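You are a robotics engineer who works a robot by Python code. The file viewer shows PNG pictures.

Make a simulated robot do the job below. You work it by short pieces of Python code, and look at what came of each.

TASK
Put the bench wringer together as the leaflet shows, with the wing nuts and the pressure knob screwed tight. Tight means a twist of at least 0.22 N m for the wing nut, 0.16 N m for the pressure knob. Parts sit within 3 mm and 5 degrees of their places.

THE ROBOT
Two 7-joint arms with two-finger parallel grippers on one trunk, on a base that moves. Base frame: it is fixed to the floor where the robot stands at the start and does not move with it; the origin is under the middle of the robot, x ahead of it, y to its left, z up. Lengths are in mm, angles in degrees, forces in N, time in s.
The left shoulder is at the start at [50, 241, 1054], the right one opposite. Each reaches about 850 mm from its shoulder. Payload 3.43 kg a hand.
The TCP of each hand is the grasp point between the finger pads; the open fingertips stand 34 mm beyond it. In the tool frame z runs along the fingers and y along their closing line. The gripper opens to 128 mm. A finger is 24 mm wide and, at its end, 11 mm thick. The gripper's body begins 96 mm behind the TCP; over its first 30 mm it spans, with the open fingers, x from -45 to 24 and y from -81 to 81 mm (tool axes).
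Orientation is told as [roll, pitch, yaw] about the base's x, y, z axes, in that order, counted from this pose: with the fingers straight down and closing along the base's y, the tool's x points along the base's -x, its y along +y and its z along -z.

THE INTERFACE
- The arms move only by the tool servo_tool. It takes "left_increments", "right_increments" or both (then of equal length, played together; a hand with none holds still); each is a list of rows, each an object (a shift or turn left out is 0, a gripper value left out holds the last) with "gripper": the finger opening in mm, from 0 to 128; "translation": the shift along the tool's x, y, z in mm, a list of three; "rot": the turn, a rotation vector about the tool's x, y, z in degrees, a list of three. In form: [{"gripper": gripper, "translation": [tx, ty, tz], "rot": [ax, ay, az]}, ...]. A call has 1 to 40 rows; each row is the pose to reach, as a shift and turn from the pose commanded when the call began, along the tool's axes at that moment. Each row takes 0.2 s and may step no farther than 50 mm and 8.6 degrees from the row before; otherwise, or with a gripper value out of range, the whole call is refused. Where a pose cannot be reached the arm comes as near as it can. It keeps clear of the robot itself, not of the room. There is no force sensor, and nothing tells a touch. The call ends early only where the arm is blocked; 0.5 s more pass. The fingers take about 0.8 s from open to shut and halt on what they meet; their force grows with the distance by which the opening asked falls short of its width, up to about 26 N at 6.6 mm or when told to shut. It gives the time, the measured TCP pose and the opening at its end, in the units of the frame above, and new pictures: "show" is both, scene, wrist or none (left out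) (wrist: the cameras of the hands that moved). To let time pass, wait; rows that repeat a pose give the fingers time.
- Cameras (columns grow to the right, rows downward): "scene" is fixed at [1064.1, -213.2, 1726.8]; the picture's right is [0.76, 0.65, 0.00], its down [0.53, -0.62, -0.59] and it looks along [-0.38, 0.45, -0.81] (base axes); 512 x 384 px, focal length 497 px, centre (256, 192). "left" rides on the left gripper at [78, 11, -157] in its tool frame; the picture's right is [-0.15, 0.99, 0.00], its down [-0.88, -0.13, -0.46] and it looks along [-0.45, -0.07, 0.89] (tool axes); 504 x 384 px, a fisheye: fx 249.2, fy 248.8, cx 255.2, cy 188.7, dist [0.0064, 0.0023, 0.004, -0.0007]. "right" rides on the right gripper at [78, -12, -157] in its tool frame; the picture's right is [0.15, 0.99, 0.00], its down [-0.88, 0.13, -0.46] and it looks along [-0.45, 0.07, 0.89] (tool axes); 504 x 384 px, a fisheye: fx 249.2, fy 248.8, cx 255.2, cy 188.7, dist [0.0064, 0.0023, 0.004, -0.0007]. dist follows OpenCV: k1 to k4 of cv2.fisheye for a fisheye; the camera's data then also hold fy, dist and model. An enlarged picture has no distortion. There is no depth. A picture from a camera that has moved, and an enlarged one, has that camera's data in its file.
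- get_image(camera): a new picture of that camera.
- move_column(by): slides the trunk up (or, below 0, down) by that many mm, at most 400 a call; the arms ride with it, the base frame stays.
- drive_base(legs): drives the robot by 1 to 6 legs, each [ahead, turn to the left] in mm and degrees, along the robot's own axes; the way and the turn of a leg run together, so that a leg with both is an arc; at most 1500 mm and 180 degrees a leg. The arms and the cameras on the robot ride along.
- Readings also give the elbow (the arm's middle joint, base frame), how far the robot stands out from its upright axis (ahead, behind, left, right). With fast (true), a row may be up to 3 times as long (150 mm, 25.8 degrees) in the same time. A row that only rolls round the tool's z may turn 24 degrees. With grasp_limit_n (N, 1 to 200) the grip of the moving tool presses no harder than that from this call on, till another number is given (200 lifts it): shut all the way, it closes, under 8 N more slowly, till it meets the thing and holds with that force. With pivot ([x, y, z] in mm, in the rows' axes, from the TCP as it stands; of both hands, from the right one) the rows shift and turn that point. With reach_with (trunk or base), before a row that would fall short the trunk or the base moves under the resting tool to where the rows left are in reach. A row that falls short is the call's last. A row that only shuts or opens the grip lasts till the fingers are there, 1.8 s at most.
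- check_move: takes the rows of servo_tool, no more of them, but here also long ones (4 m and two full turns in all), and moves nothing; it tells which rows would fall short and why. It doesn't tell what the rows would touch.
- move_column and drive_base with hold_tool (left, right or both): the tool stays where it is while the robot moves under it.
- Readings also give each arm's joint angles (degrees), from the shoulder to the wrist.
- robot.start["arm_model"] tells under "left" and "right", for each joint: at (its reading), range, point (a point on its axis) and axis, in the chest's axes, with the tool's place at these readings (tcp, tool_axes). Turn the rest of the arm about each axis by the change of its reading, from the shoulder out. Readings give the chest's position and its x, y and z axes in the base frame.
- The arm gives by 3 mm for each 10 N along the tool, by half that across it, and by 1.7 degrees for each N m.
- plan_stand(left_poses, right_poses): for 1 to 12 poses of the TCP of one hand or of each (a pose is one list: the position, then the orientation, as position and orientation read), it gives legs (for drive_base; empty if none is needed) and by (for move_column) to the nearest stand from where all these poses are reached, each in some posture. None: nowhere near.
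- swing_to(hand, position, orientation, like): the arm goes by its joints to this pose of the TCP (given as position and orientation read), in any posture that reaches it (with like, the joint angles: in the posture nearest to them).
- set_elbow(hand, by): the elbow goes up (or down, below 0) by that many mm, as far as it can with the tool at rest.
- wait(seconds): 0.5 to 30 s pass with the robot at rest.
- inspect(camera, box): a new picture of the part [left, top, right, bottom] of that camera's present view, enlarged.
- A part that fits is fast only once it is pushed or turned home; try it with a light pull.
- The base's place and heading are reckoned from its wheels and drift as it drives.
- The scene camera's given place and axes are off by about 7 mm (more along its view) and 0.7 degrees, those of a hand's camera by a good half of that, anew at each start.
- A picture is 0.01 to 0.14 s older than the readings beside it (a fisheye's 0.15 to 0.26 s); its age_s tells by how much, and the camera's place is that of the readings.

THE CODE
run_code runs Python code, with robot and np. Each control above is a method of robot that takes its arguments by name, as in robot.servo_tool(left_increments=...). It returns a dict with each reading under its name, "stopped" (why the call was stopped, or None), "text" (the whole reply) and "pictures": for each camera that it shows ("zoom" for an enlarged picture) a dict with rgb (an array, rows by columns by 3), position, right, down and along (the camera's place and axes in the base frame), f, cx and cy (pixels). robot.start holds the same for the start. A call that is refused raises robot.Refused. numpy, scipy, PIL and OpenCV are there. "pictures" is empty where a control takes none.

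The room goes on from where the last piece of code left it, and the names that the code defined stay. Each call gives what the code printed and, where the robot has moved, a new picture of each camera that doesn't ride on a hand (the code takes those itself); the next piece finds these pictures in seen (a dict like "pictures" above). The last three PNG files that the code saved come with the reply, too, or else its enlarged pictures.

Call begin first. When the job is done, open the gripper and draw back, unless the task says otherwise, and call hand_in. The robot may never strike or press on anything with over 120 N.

Request:
begin()

```text
The code runs in /workdir/runs/start0.
clock: 0.0
left_position: [273.7, 131.9, 1094.5]
left_orientation: [-0.1, 0.1, 0.0]
left_gripper_width: 128.2
left_joint angles: [118.9, 33.7, -64.0, 112.3, -47.6, 115.2, -85.7]
left_elbow: [283.4, 399.5, 1191.8]
right_position: [342.0, -144.1, 1074.8]
right_orientation: [0.1, 0.0, 0.0]
right_gripper_width: 128.1
right_joint angles: [115.5, 35.5, -70.4, 105.4, -57.9, 115.2, -99.1]
right_elbow: [286.9, -406.3, 1172.9]
trunk travel left (down, up): [-225.0, 176.0]
robot x, y, heading: [1.3, 3.1, 0.1]
stands out: [389.0, 280.0, 466.0, 472.0]
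chest position: [0.2, 0.1, 1053.0]
chest axes: [[1.0, 0.0, 0.0], [0.0, 1.0, 0.0], [0.0, 0.0, 1.0]]
at 0 s; pictures: scene
```

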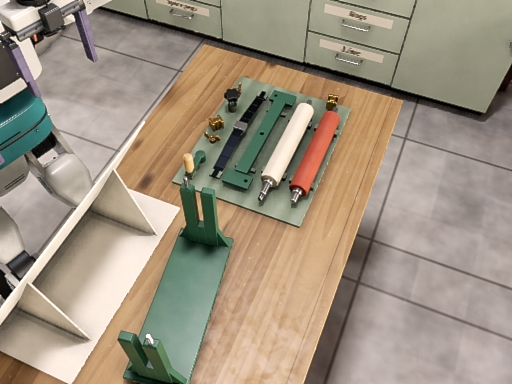

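```python
import json, os
from PIL import Image
print(os.getcwd(), os.listdir('.'))
for k,v in robot.start.items():
    if k!='pictures': print(k, v)
print(robot.start['pictures'].keys())
def save(p,name,scale=1):
    im=Image.fromarray(p['rgb'].astype('uint8'))
    if scale!=1: im=im.resize((int(im.width*scale),int(im.height*scale)),Image.LANCZOS)
    im.save(name)
l=robot.get_image(camera='left'); r=robot.get_image(camera='right')
print(l['text']); print({k:v for k,v in l['pictures']['left'].items() if k!='rgb'})
save(l['pictures']['left'],'l.png',2); save(r['pictures']['right'],'r.png',2)
z=robot.inspect(camera='scene',box=[160,60,370,235])
print({k:(v if k!='rgb' else v.shape) for k,v in z['pictures']['zoom'].items()})
save(z['pictures']['zoom'],'z.png')
```

```text
/workdir/runs/start0 ['now.json', '.link', '.new', '.mark', '.shown', 'printed.txt', 'pics']
stopped None
text clock: 0.0
left_position: [273.7, 131.9, 1094.5]
left_orientation: [-0.1, 0.1, 0.0]
left_gripper_width: 128.2
left_joint angles: [118.9, 33.7, -64.0, 112.3, -47.6, 115.2, -85.7]
left_elbow: [283.4, 399.5, 1191.8]
right_position: [342.0, -144.1, 1074.8]
right_orientation: [0.1, 0.0, 0.0]
right_gripper_width: 128.1
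right_joint angles: [115.5, 35.5, -70.4, 105.4, -57.9, 115.2, -99.1]
right_elbow: [286.9, -406.3, 1172.9]
trunk travel left (down, up): [-225.0, 176.0]
robot x, y, heading: [1.3, 3.1, 0.1]
stands out: [389.0, 280.0, 466.0, 472.0]
chest position: [0.2, 0.1, 1053.0]
chest axes: [[1.0, 0.0, 0.0], [0.0, 1.0, 0.0], [0.0, 0.0, 1.0]]
clock 0.0
left_position [273.7, 131.9, 1094.5]
left_orientation [-0.1, 0.1, 0.0]
left_gripper_width 128.2
left_joint angles [118.9, 33.7, -64.0, 112.3, -47.6, 115.2, -85.7]
left_elbow [283.4, 399.5, 1191.8]
right_position [342.0, -144.1, 1074.8]
right_orientation [0.1, 0.0, 0.0]
right_gripper_width 128.1
right_joint angles [115.5, 35.5, -70.4, 105.4, -57.9, 115.2, -99.1]
right_elbow [286.9, -406.3, 1172.9]
trunk travel left (down, up) [-225.0, 176.0]
robot x, y, heading [1.3, 3.1, 0.1]
stands out [389.0, 280.0, 466.0, 472.0]
chest position [0.2, 0.1, 1053.0]
chest axes [[1.0, 0.0, 0.0], [0.0, 1.0, 0.0], [0.0, 0.0, 1.0]]
arm_model {'left': {'at': [118.88, 33.73, -63.96, 112.27, -47.63, 115.16, -85.65], 'range': [[-66.0, 170.0], [-23.0, 147.0], [-147.0, 147.0], [2.0, 144.0], [-164.0, 164.0], [-115.0, 115.0], [-172.0, 172.0]], 'point': [[50.0, 176.8, 0.0], [50.0, 241.2, 0.0], [117.7, 292.8, 37.4], [280.2, 398.3, 137.0], [288.9, 316.4, 190.2], [275.0, 132.4, 277.2], [274.9, 132.3, 222.2]], 'axis': [[0.0, -1.0, 0.0], [-0.483, 0.0, 0.8756], [-0.7282, -0.5552, -0.4017], [0.6474, -0.3652, -0.6689], [0.0681, 0.9019, -0.4265], [0.9971, -0.0758, -0.0011], [0.0012, 0.0013, 1.0]], 'slides': [False, False, False, False, False, False, False], 'tcp': [274.7, 132.0, 41.2], 'tool_axes': [[-1.0, 0.0, 0.0012], [0.0, 1.0, -0.0013], [-0.0012, -0.0013, -1.0]]}, 'right': {'at': [115.47, 35.51, -70.36, 105.36, -57.93, 115.16, -99.06], 'range': [[-66.0, 170.0], [-23.0, 147.0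], [-147.0, 147.0], [2.0, 144.0], [-164.0, 164.0], [-115.0, 115.0], [-172.0, 172.0]], 'point': [[50.0, -176.7, 0.0], [50.0, -241.1, 0.0], [118.3, -295.2, 32.6], [284.8, -405.9, 119.3], [314.5, -327.3, 169.9], [343.5, -145.1, 256.9], [343.5, -145.0, 201.9]], 'axis': [[0.0, -1.0, 0.0], [0.43, 0.0, -0.9028], [0.7349, -0.5808, 0.3501], [-0.5813, -0.2737, 0.7663], [0.1421, 0.8931, 0.4268], [-0.9876, 0.1572, -0.0002], [0.0004, 0.0017, -1.0]], 'slides': [False, False, False, False, False, False, False], 'tcp': [343.6, -144.7, 20.9], 'tool_axes': [[-1.0, -0.0003, -0.0004], [-0.0003, 1.0, 0.0017], [0.0004, 0.0017, -1.0]]}}
dict_keys(['scene', 'right', 'left'])
taken
{'position': array([ 196.9,  143.9, 1251. ]), 'right': array([ 0.1467,  0.9892, -0.0015]), 'down': array([ 0.8811, -0.13  ,  0.4548]), 'along': array([ 0.4497, -0.0681, -0.8906]), 'f': 249.2, 'cx': 255.2, 'cy': 188.7, 'fy': 248.8, 'dist': array([ 0.0064,  0.0023,  0.004 , -0.0007]), 'model': 'fisheye', 'age_s': 0.174}
{'position': array([1064.1, -213.2, 1726.8]), 'right': array([0.7611, 0.6487, 0.    ]), 'down': array([ 0.5255, -0.6166, -0.5861]), 'along': array([-0.3802,  0.4461, -0.8102]), 'f': 1091.0, 'cx': 236.3, 'cy': 289.6, 'age_s': 0.051, 'rgb': (384, 512, 3)}
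at 0 s; pictures: l.png, r.png, z.png
```

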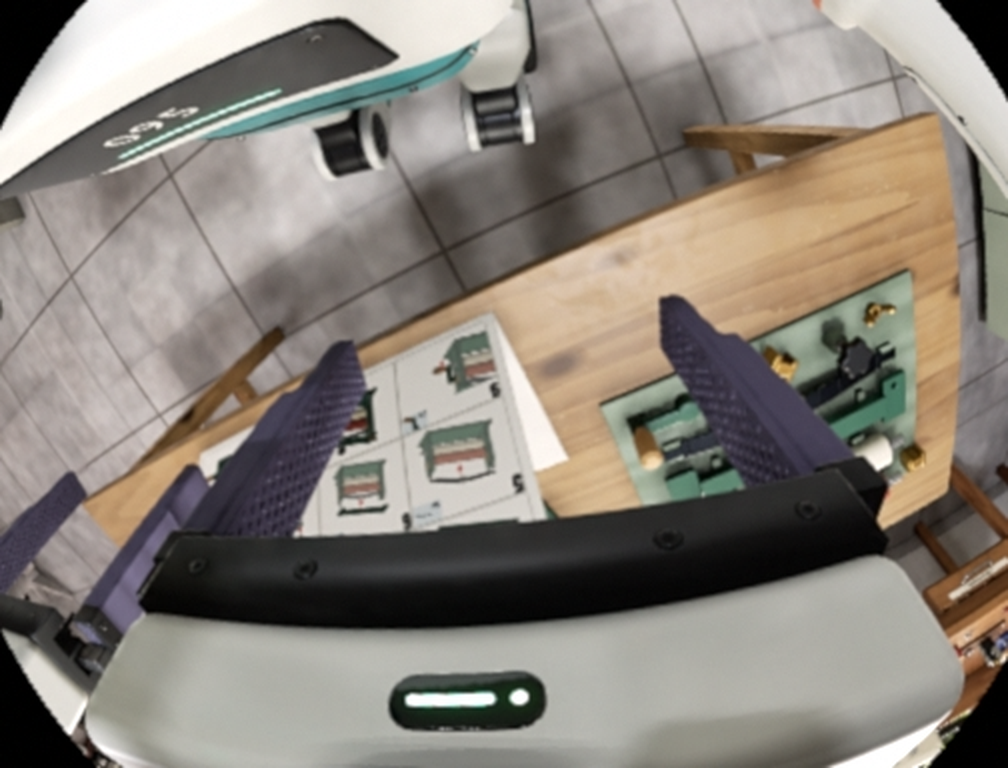

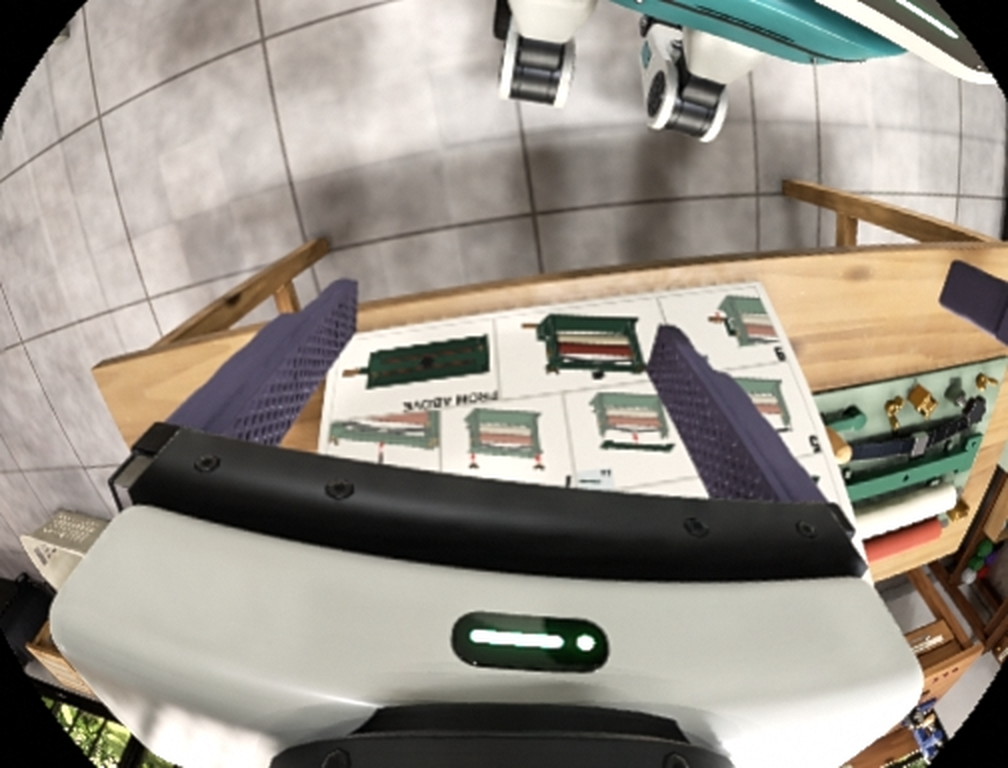

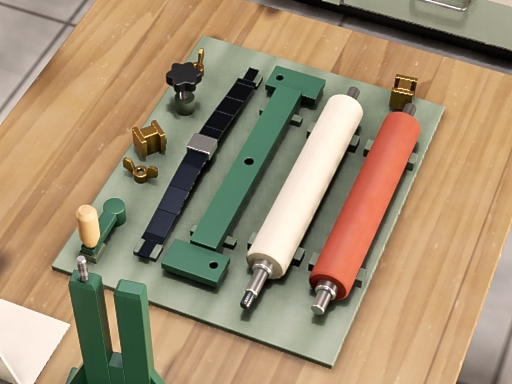

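```python
import time
lib = r'''
import numpy as np, cv2, pickle
from PIL import Image, ImageDraw
from scipy.spatial.transform import Rotation as Rot
R0=np.diag([-1.,1.,-1.])
def rpy2R(o): return Rot.from_euler('xyz',o,degrees=True).as_matrix()@R0
def R2rpy(R): return Rot.from_matrix(R@R0.T).as_euler('xyz',degrees=True)
def unit(v):
    v=np.array(v,float); return v/np.linalg.norm(v)
def rv(axis,deg): return Rot.from_rotvec(unit(axis)*np.radians(deg)).as_matrix()
def ray(p,u,v):
    x=(u-p['cx'])/p['f']; y=(v-p['cy'])/p.get('fy',p['f'])
    if p.get('model')=='fisheye':
        td=np.hypot(x,y); k=p['dist']; t=td
        for _ in range(10):
            t=td/(1+k[0]*t**2+k[1]*t**4+k[2]*t**6+k[3]*t**8)
        s=np.sin(t)/max(td,1e-9); d=np.array([x*s,y*s,np.cos(t)])
    else: d=unit([x,y,1])
    return np.array(p['position'],float), unit(d[0]*p['right']+d[1]*p['down']+d[2]*p['along'])
def proj(p,P):
    P=np.atleast_2d(np.array(P,float))-p['position']
    x=P@p['right']; y=P@p['down']; z=P@p['along']
    if p.get('model')=='fisheye':
        r=np.hypot(x,y); t=np.arctan2(r,z); k=p['dist']
        td=t*(1+k[0]*t**2+k[1]*t**4+k[2]*t**6+k[3]*t**8); s=td/np.maximum(r,1e-9)
        a,b=x*s,y*s
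    else: a,b=x/z,y/z
    return np.stack([p['cx']+p['f']*a,p['cy']+p.get('fy',p['f'])*b],1)
def onz(p,u,v,z):
    o,d=ray(p,u,v); return o+d*(z-o[2])/d[2]
def onplane(p,u,v,P0,n):
    o,d=ray(p,u,v); n=np.array(n,float); return o+d*((np.array(P0)-o)@n)/(d@n)
def tri(*obs):
    A=np.zeros((3,3)); b=np.zeros(3); rs=[]
    for p,u,v in obs:
        o,d=ray(p,u,v); M=np.eye(3)-np.outer(d,d); A+=M; b+=M@o; rs.append((o,M))
    X=np.linalg.solve(A,b)
    return X.round(1),[round(float(np.linalg.norm(M@(X-o))),1) for o,M in rs]
def save(p,name,scale=1,rot=0):
    im=Image.fromarray((p['rgb'] if isinstance(p,dict) else p).astype('uint8'))
    if scale!=1: im=im.resize((int(im.width*scale),int(im.height*scale)),Image.LANCZOS)
    if rot: im=im.rotate(rot,expand=True)
    im.save(name)
'''
open('lib.py','w').write(lib); exec(lib)
np.set_printoptions(suppress=True,precision=2,linewidth=160)
S0=robot.start['pictures']['scene']; L0=l['pictures']['left']; R0p=r['pictures']['right']
# table corner, tray corners
print('tray corner near-right',tri((S0,172.5,181),(L0,301,202)))
print('tray corner near-left',tri((S0,242,76),(L0,455,135)))
print('table corner',tri((S0,203,44),(L0,468,57)))
z1=robot.inspect(camera='scene',box=[90,165,290,384])['pictures']['zoom']; save(z1,'z1.png',2)
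z2=robot.inspect(camera='scene',box=[165,70,275,195])['pictures']['zoom']; save(z2,'z2.png',2)
z3=robot.inspect(camera='scene',box=[215,125,335,230])['pictures']['zoom']; save(z3,'z3.png',2)
```

```text
tray corner near-right (array([464.5, 195.9, 806.5]), [4.0, 4.0])
tray corner near-left (array([349.1, 569.3, 811.8]), [4.4, 4.4])
table corner (array([173. , 597.9, 813.6]), [4.5, 4.5])
at 0 s; pictures: z1.png, z2.png, z3.png
```

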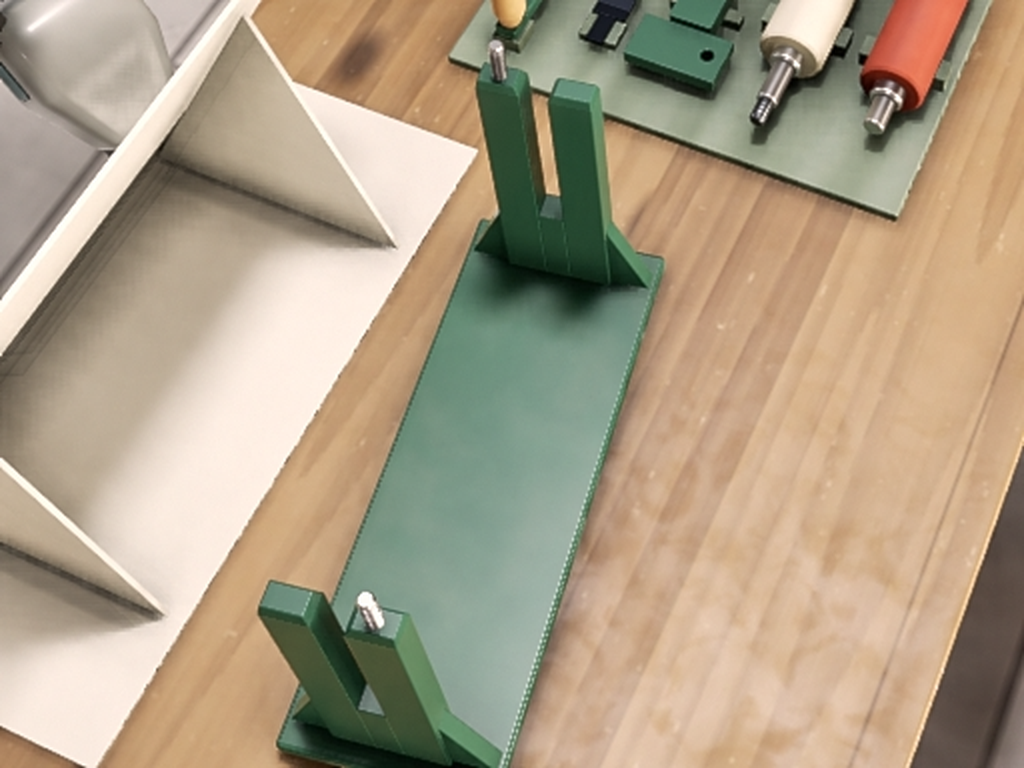

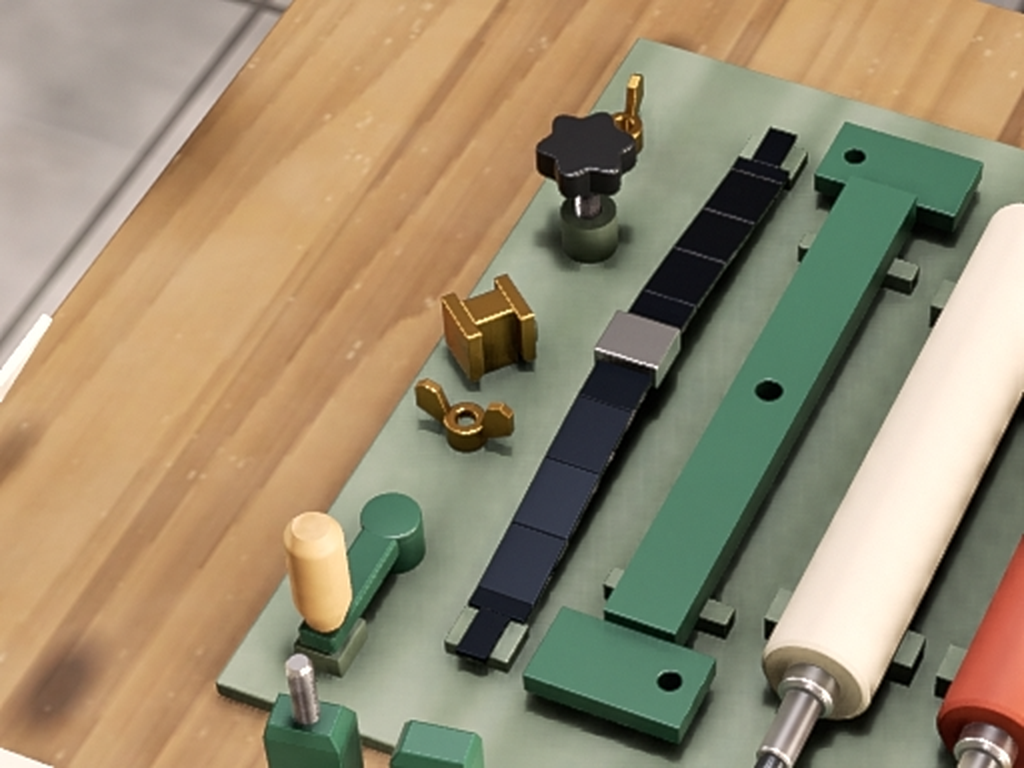

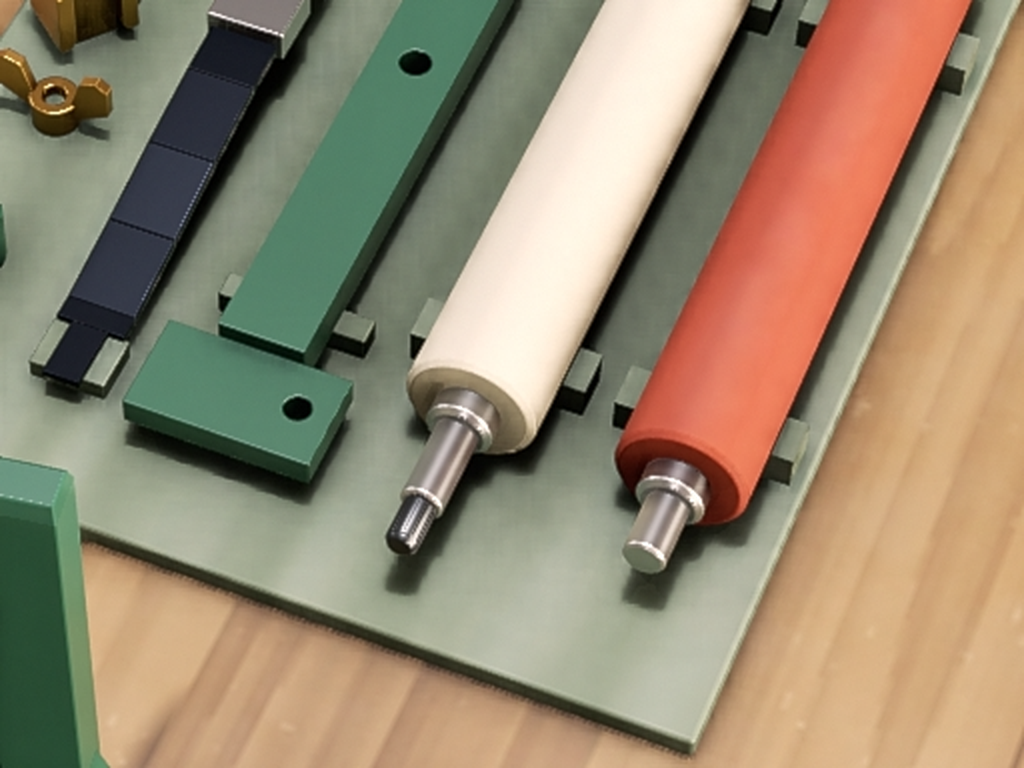

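```python
lib2=r'''
ST={}
CMD={}
def upd(res):
    for k,v in res.items():
        if k not in('pictures',): ST[k]=v
    return res
def pose(h): return np.array(ST[h+'_position'],float), rpy2R(ST[h+'_orientation'])
def sync(h): CMD[h]=pose(h)
def rep(h):
    p,R=pose(h); pc,Rc=CMD[h]
    print(h,'t',ST['clock'],'pos',p,'rpy',np.array(ST[h+'_orientation']),'w',ST[h+'_gripper_width'],'err',(p-pc).round(1),(Rot.from_matrix(R@Rc.T).as_rotvec(degrees=True)).round(1),'J',ST[h+'_joint angles'],'chest z',ST['chest position'][2],'STOP:' +str(ST['stopped']) if ST.get('stopped') else '')
def mkrows(h,way,base=None):
    p0,Ra=base or CMD[h]; rows=[]
    for w in way:
        p,R=w[0],w[1]
        row={'translation':[float(x) for x in Ra.T@(np.array(p)-p0)],'rot':[float(x) for x in Rot.from_matrix(Ra.T@R).as_rotvec(degrees=True)]}
        if len(w)>2 and w[2] is not None: row['gripper']=float(w[2])
        rows.append(row)
    return rows
def interp(a,b,step=30,ang=7,g=None):
    (p0,Ra),(p1,Rb)=a,b
    r=Rot.from_matrix(Ra.T@Rb).as_rotvec()
    n=int(max(1,np.ceil(np.linalg.norm(p1-p0)/step),np.ceil(np.degrees(np.linalg.norm(r))/ang)))
    return [(p0+(p1-p0)*i/n,Ra@Rot.from_rotvec(r*i/n).as_matrix(),g) for i in range(1,n+1)]
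def play(h,way,quiet=False,**kw):
    res=None
    for i in range(0,len(way),40):
        w=way[i:i+40]
        res=upd(robot.servo_tool(**{h+'_increments':mkrows(h,w)},**kw))
        CMD[h]=(np.array(w[-1][0],float),w[-1][1])
        if res['stopped'] or 'short' in res['text']:
            print('!!!',res['text']); rep(h); sync(h); raise RuntimeError('stopped')
    if not quiet: rep(h)
    return res
def move(h,p=None,R=None,g=None,step=30,ang=7,quiet=False,d=None,**kw):
    p=CMD[h][0] if p is None else np.array(p,float)
    if d is not None: p=p+np.array(d,float)
    R=CMD[h][1] if R is None else (rpy2R(R) if np.shape(R)==(3,) else R)
    return play(h,interp(CMD[h],(p,R),step,ang,g),quiet,**kw)
def grip(h,g,n=1,quiet=False,**kw):
    return play(h,[(CMD[h][0],CMD[h][1],g)]*n,quiet,**kw)
def check(h,poses):
    way=[(np.array(p,float),(rpy2R(R) if np.shape(R)==(3,) else R)) for p,R in poses]
    r=robot.check_move(**{h+'_increments':mkrows(h,way)}); print(r['text']); return r
def pic(c): return robot.get_image(camera=c)['pictures'][c]
def zoom(c,box): return robot.inspect(camera=c,box=[int(round(b)) for b in box])['pictures']['zoom']
'''
open('lib2.py','w').write(lib2); exec(lib2)
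upd(robot.start); sync('left'); sync('right')
Z=805
for n,(u,v) in dict(standFR=(478,148),standFL=(95,767),baseFL=(663,257),baseNL=(483,222),baseNR=(278,745)).items(): print(n,onz(z1,u/2,v/2,Z).round())
for n,(u,v) in dict(t1=(172.5,181),t2=(242,76),t3=(351,107),t4=(299,225),tab1=(203,44),tab2=(403,100),tab3=(303,383)).items(): print(n,onz(S0,u,v,Z).round())
print('leaflet bottom corners',onz(R0p,380,141,Z),onz(R0p,165,166,Z),onz(L0,246,157,Z))
for zz in (950,1000,1050): print('top corner',onz(S0,144,121,zz))
for zz in (940,960,980): print('post',onz(z1,250,40,zz),onz(z1,288,46,zz),onz(z1,146,300,zz),onz(z1,188,312,zz))
```

```text
standFR [530. 152. 805.]
standFL [ 654. -242.  805.]
baseFL [674. 169. 805.]
baseNL [572. 115. 805.]
baseNR [ 717. -175.  805.]
t1 [463. 192. 805.]
t2 [347. 569. 805.]
t3 [643. 664. 805.]
t4 [761. 288. 805.]
tab1 [168. 599. 805.]
tab2 [733. 775. 805.]
tab3 [969.  28. 805.]
leaflet bottom corners [343.38  99.03 805.  ] [ 457.66 -300.77  805.  ] [352.65 102.45 805.  ]
top corner [394.03 201.69 950.  ]
top corner [ 437.16  174.98 1000.  ]
top corner [ 480.29  148.28 1050.  ]
post [584.52 139.22 940.  ] [622.68 160.83 940.  ] [ 722.98 -133.38  940.  ] [ 760.72 -115.9   940.  ]
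post [596.72 130.27 960.  ] [633.9  151.32 960.  ] [ 731.65 -135.41  960.  ] [ 768.43 -118.38  960.  ]
post [608.91 121.31 980.  ] [645.12 141.82 980.  ] [ 740.32 -137.44  980.  ] [ 776.14 -120.85  980.  ]
at 0 s; pictures: none, as the robot has not moved
```

```python
CAM={'left':np.array([78,11,-157.]),'right':np.array([78,-12,-157.])}
R=rpy2R([0,-35,12]); p=np.array([250,-150,1220])-R@CAM['right']
print(p)
check('right',[(p,R)])
move('right',p,R)
P=pic('right'); save(P,'r.png',2,180)
```

```text
[ 398.09 -106.26 1136.13]
every row is in reach
right t 1.7 pos [ 397.8 -105.3 1137.4] rpy [  0.2 -35.1  11.9] w 128.1 err [-0.3  1.   1.3] [ 0.2 -0.1  0. ] J [129.8, 37.6, -75.8, 113.8, -77.4, 97.3, -111.4] chest z 1053.1
at 2 s; pictures: scene, r.png
```

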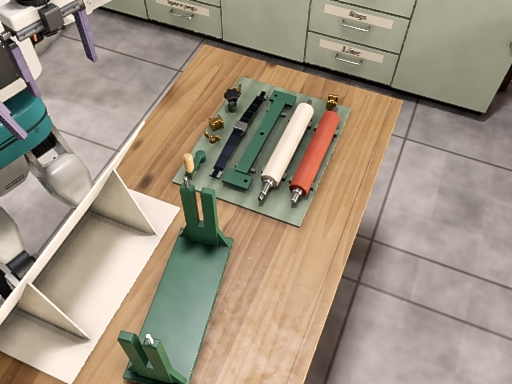

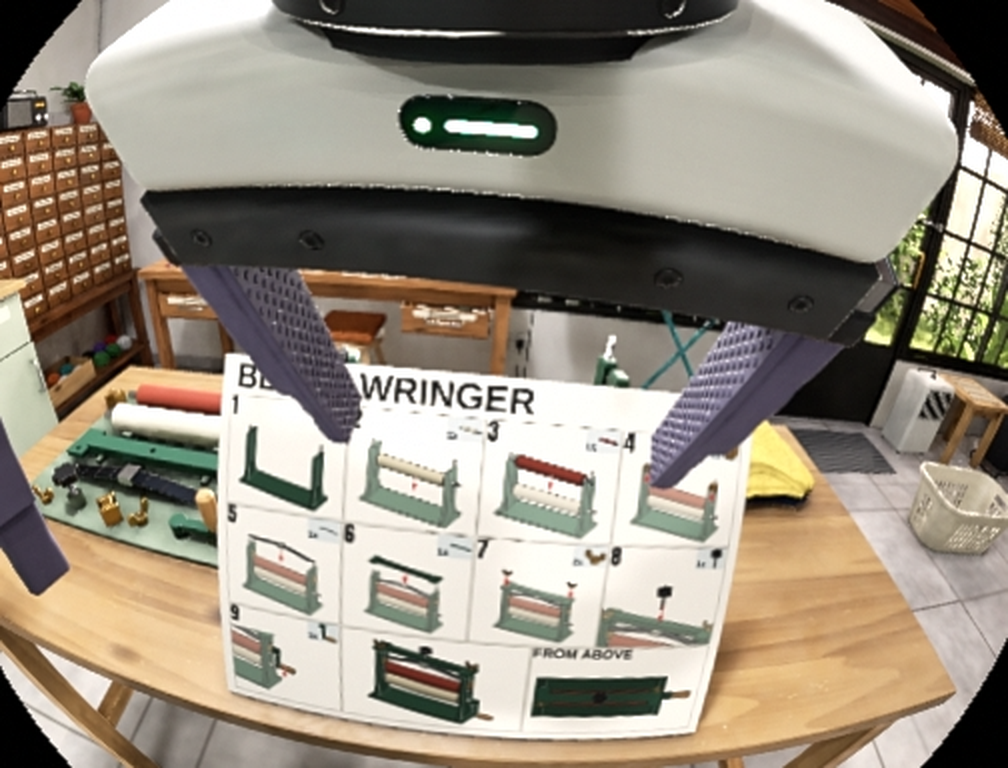

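```python
R=rpy2R([0,-48,12]); p=np.array([250,-150,1200])-R@CAM['right']
print(p)
move('right',p,R)
P=pic('right'); save(P,'r.png',2,180)
```

```text
[ 412.68 -103.15 1152.91]
right t 2.5 pos [ 413.3 -102.5 1155.9] rpy [ -0.2 -47.9  12.1] w 128.1 err [0.6 0.7 3. ] [-0.2  0.1 -0. ] J [130.4, 39.7, -75.4, 120.2, -87.9, 92.9, -108.1] chest z 1053.1
at 3 s; pictures: scene, r.png
```

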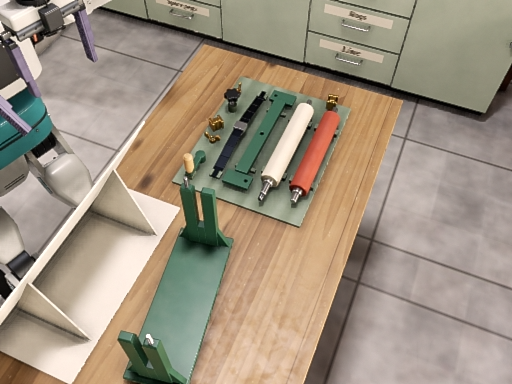

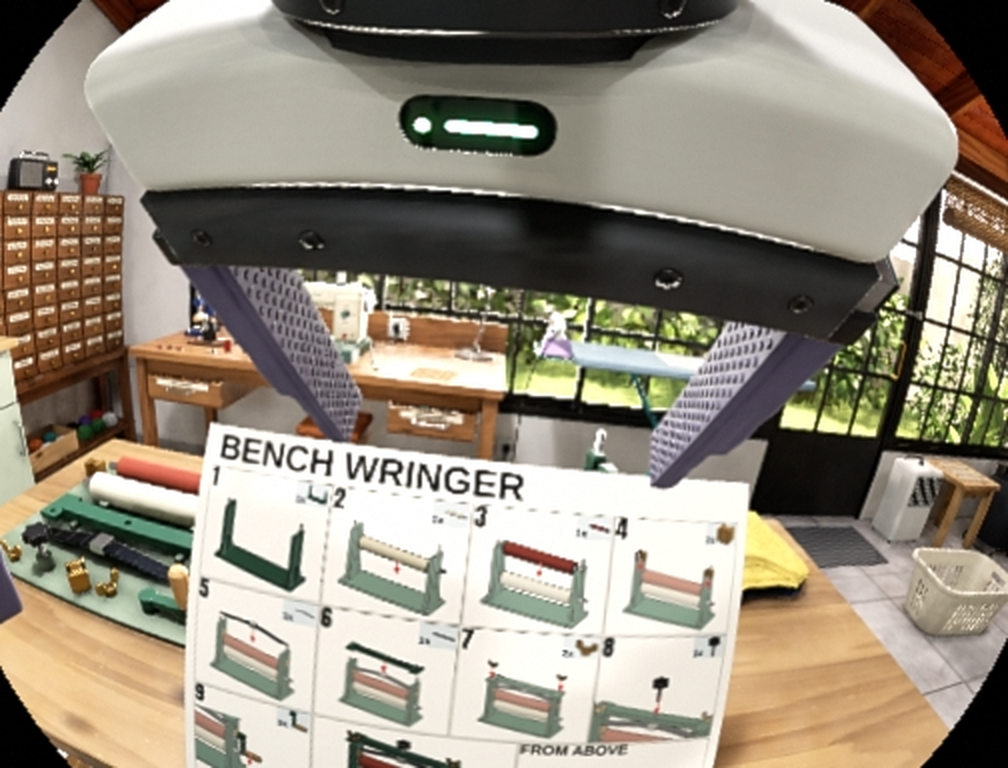

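```python
def zr(c,x0,y0,x1,y1):  # box in the 2x, 180-rotated picture
    return zoom(c,[504-x1/2,384-y1/2,504-x0/2,384-y0/2])
def grid(ps,name,cols=2,scale=1,rot=0):
    ims=[Image.fromarray((p['rgb'] if isinstance(p,dict) else p).astype('uint8')) for p in ps]
    if rot: ims=[i.rotate(rot,expand=True) for i in ims]
    ims=[i.resize((int(i.width*scale),int(i.height*scale)),Image.LANCZOS) for i in ims]
    w=max(i.width for i in ims);h=max(i.height for i in ims); rows=(len(ims)+cols-1)//cols
    G=Image.new('RGB',(w*cols,h*rows))
    for k,i in enumerate(ims): G.paste(i,((k%cols)*w,(k//cols)*h))
    G.save(name)
bx=[(190,460,345,600),(320,480,485,625),(460,500,625,640),(600,510,760,645),(180,570,335,710),(305,600,470,735),(445,620,610,750),(580,625,740,755)]
ps=[zr('right',*b) for b in bx]
grid(ps[:4],'a.png',2,1.5,180); grid(ps[4:],'b.png',2,1.5,180)
```

```text
at 3 s; pictures: a.png, b.png
```

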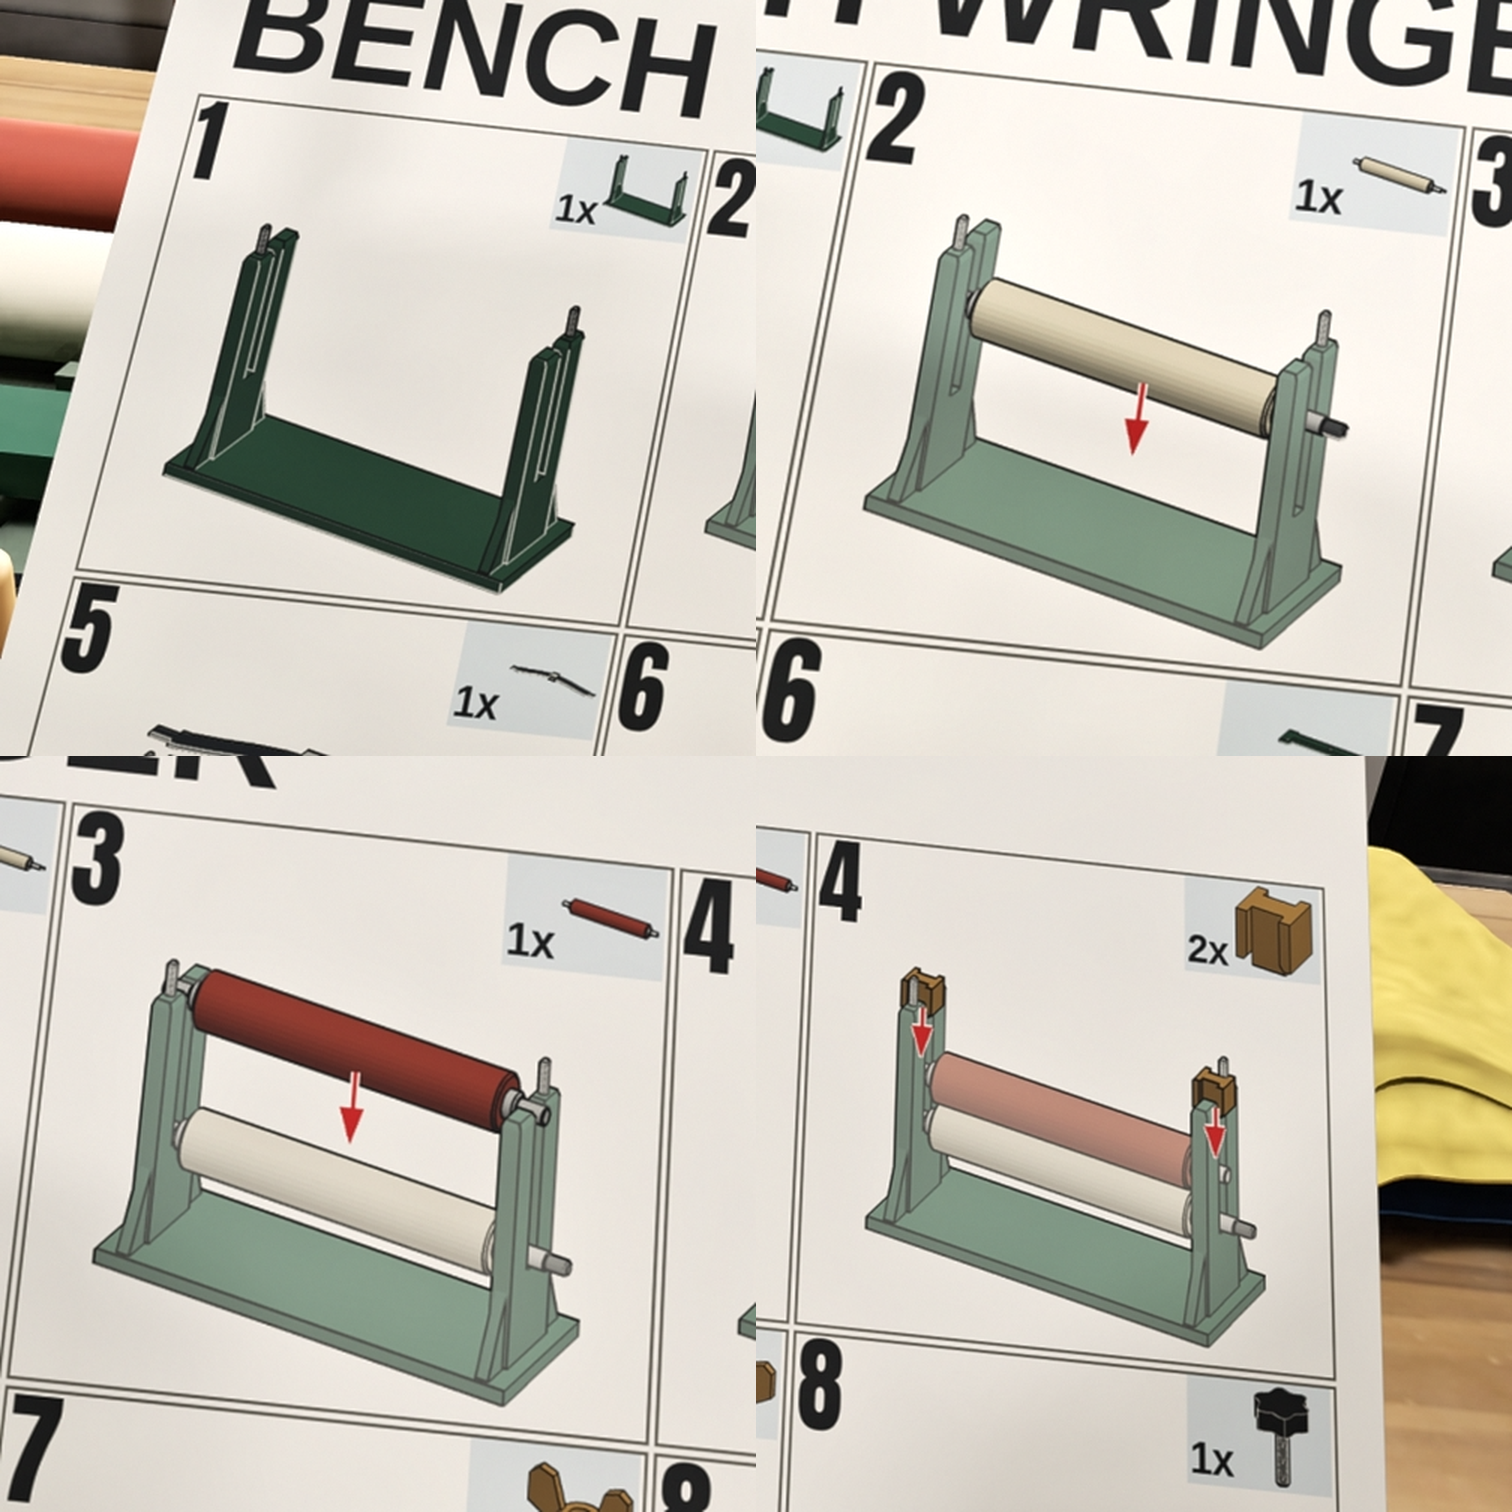

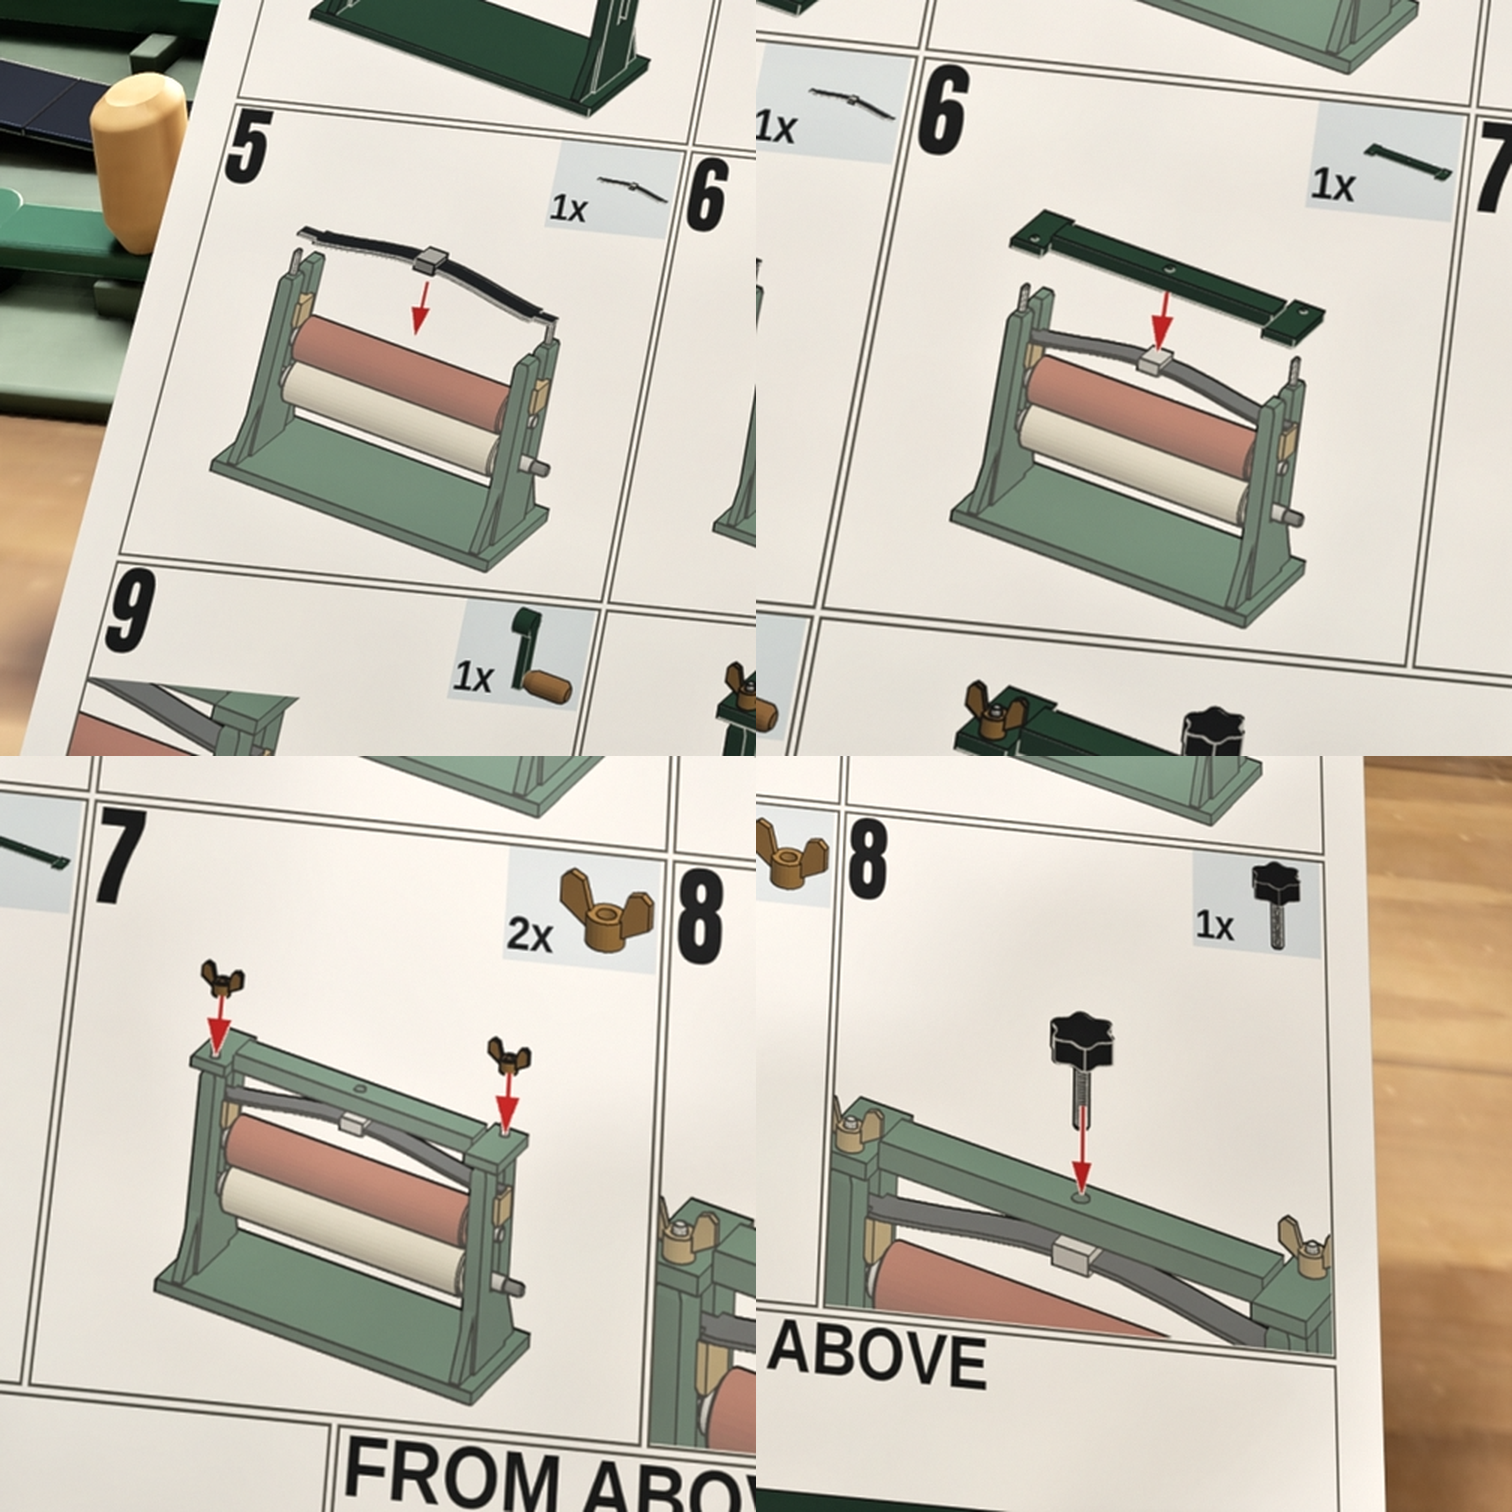

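```python
ps=[zr('right',690,505,760,565),zr('right',625,535,725,610)]
R=rpy2R([0,-25,12]); p=np.array([260,-130,1200])-R@CAM['right']
print(p)
move('right',p,R)
P=pic('right'); save(P,'r.png',2,180)
grid(ps,'a.png',2,1.5,180)
```

```text
[ 391.55  -89.77 1090.67]
right t 3.8 pos [ 393.1  -90.8 1090.3] rpy [ -0.1 -25.   11.9] w 128.1 err [ 1.5 -1.  -0.4] [-0.1 -0.  -0.1] J [125.6, 33.6, -78.5, 112.0, -73.7, 97.7, -109.6] chest z 1053.2
at 4 s; pictures: scene, r.png, a.png
```

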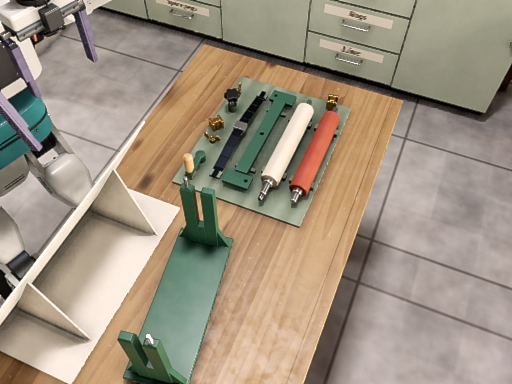

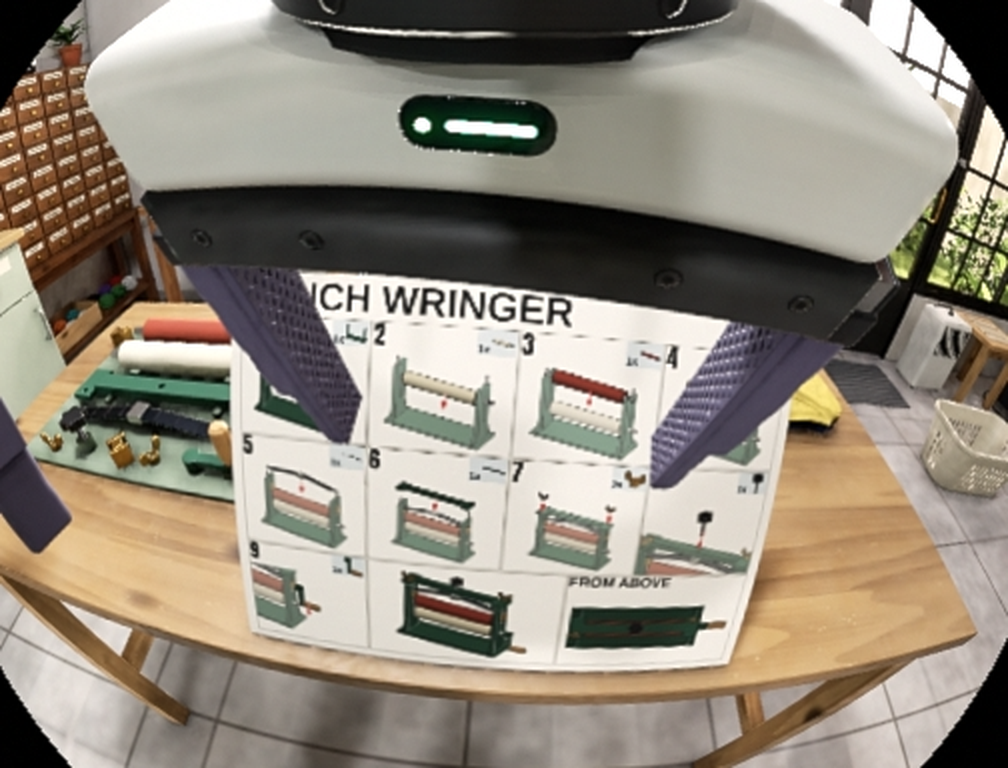

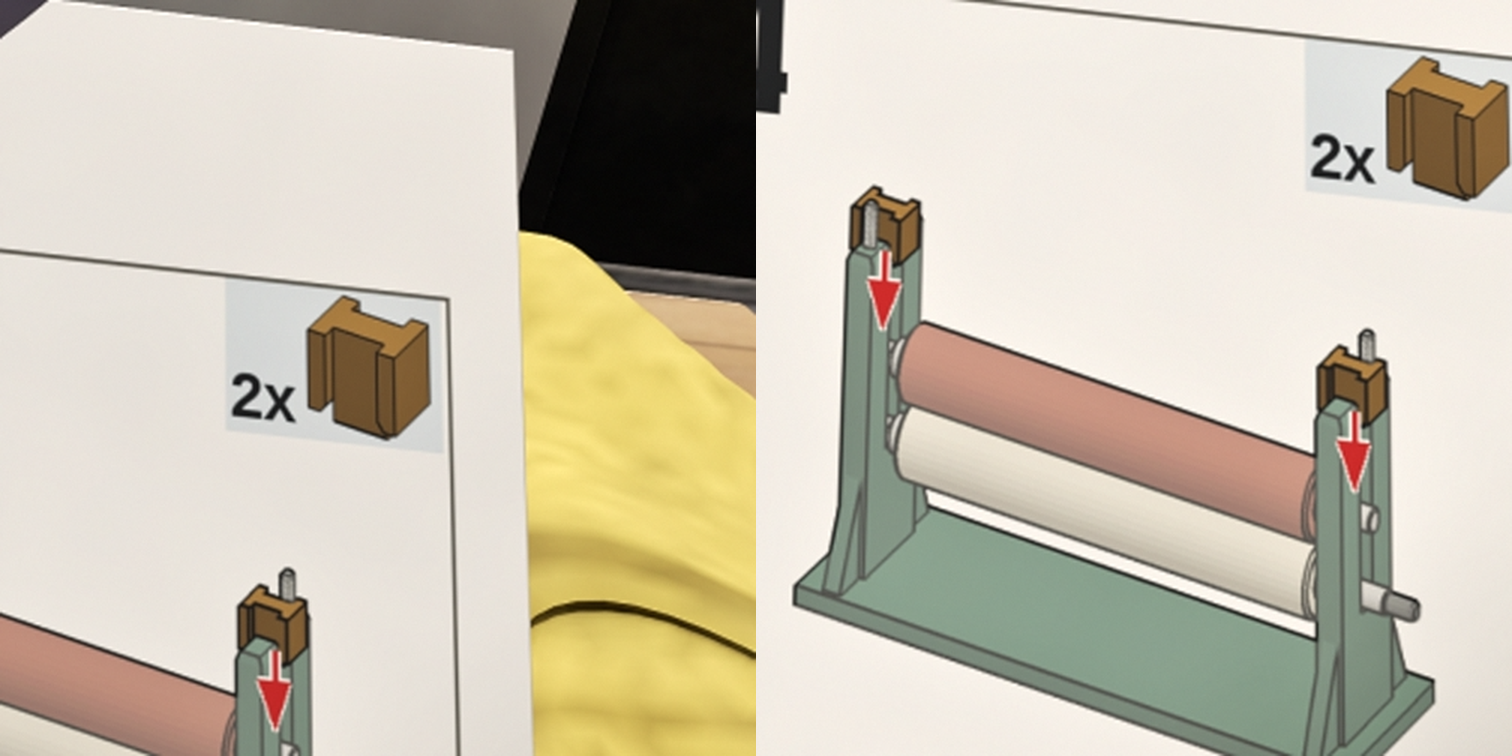

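```python
PL=P
save(zr('right',240,535,375,650),'a.png',2,180)
save(zr('right',380,555,540,670),'b.png',2,180)
save(zr('right',550,570,740,670),'c.png',2,180)
```

```text
at 4 s; pictures: a.png, b.png, c.png
```

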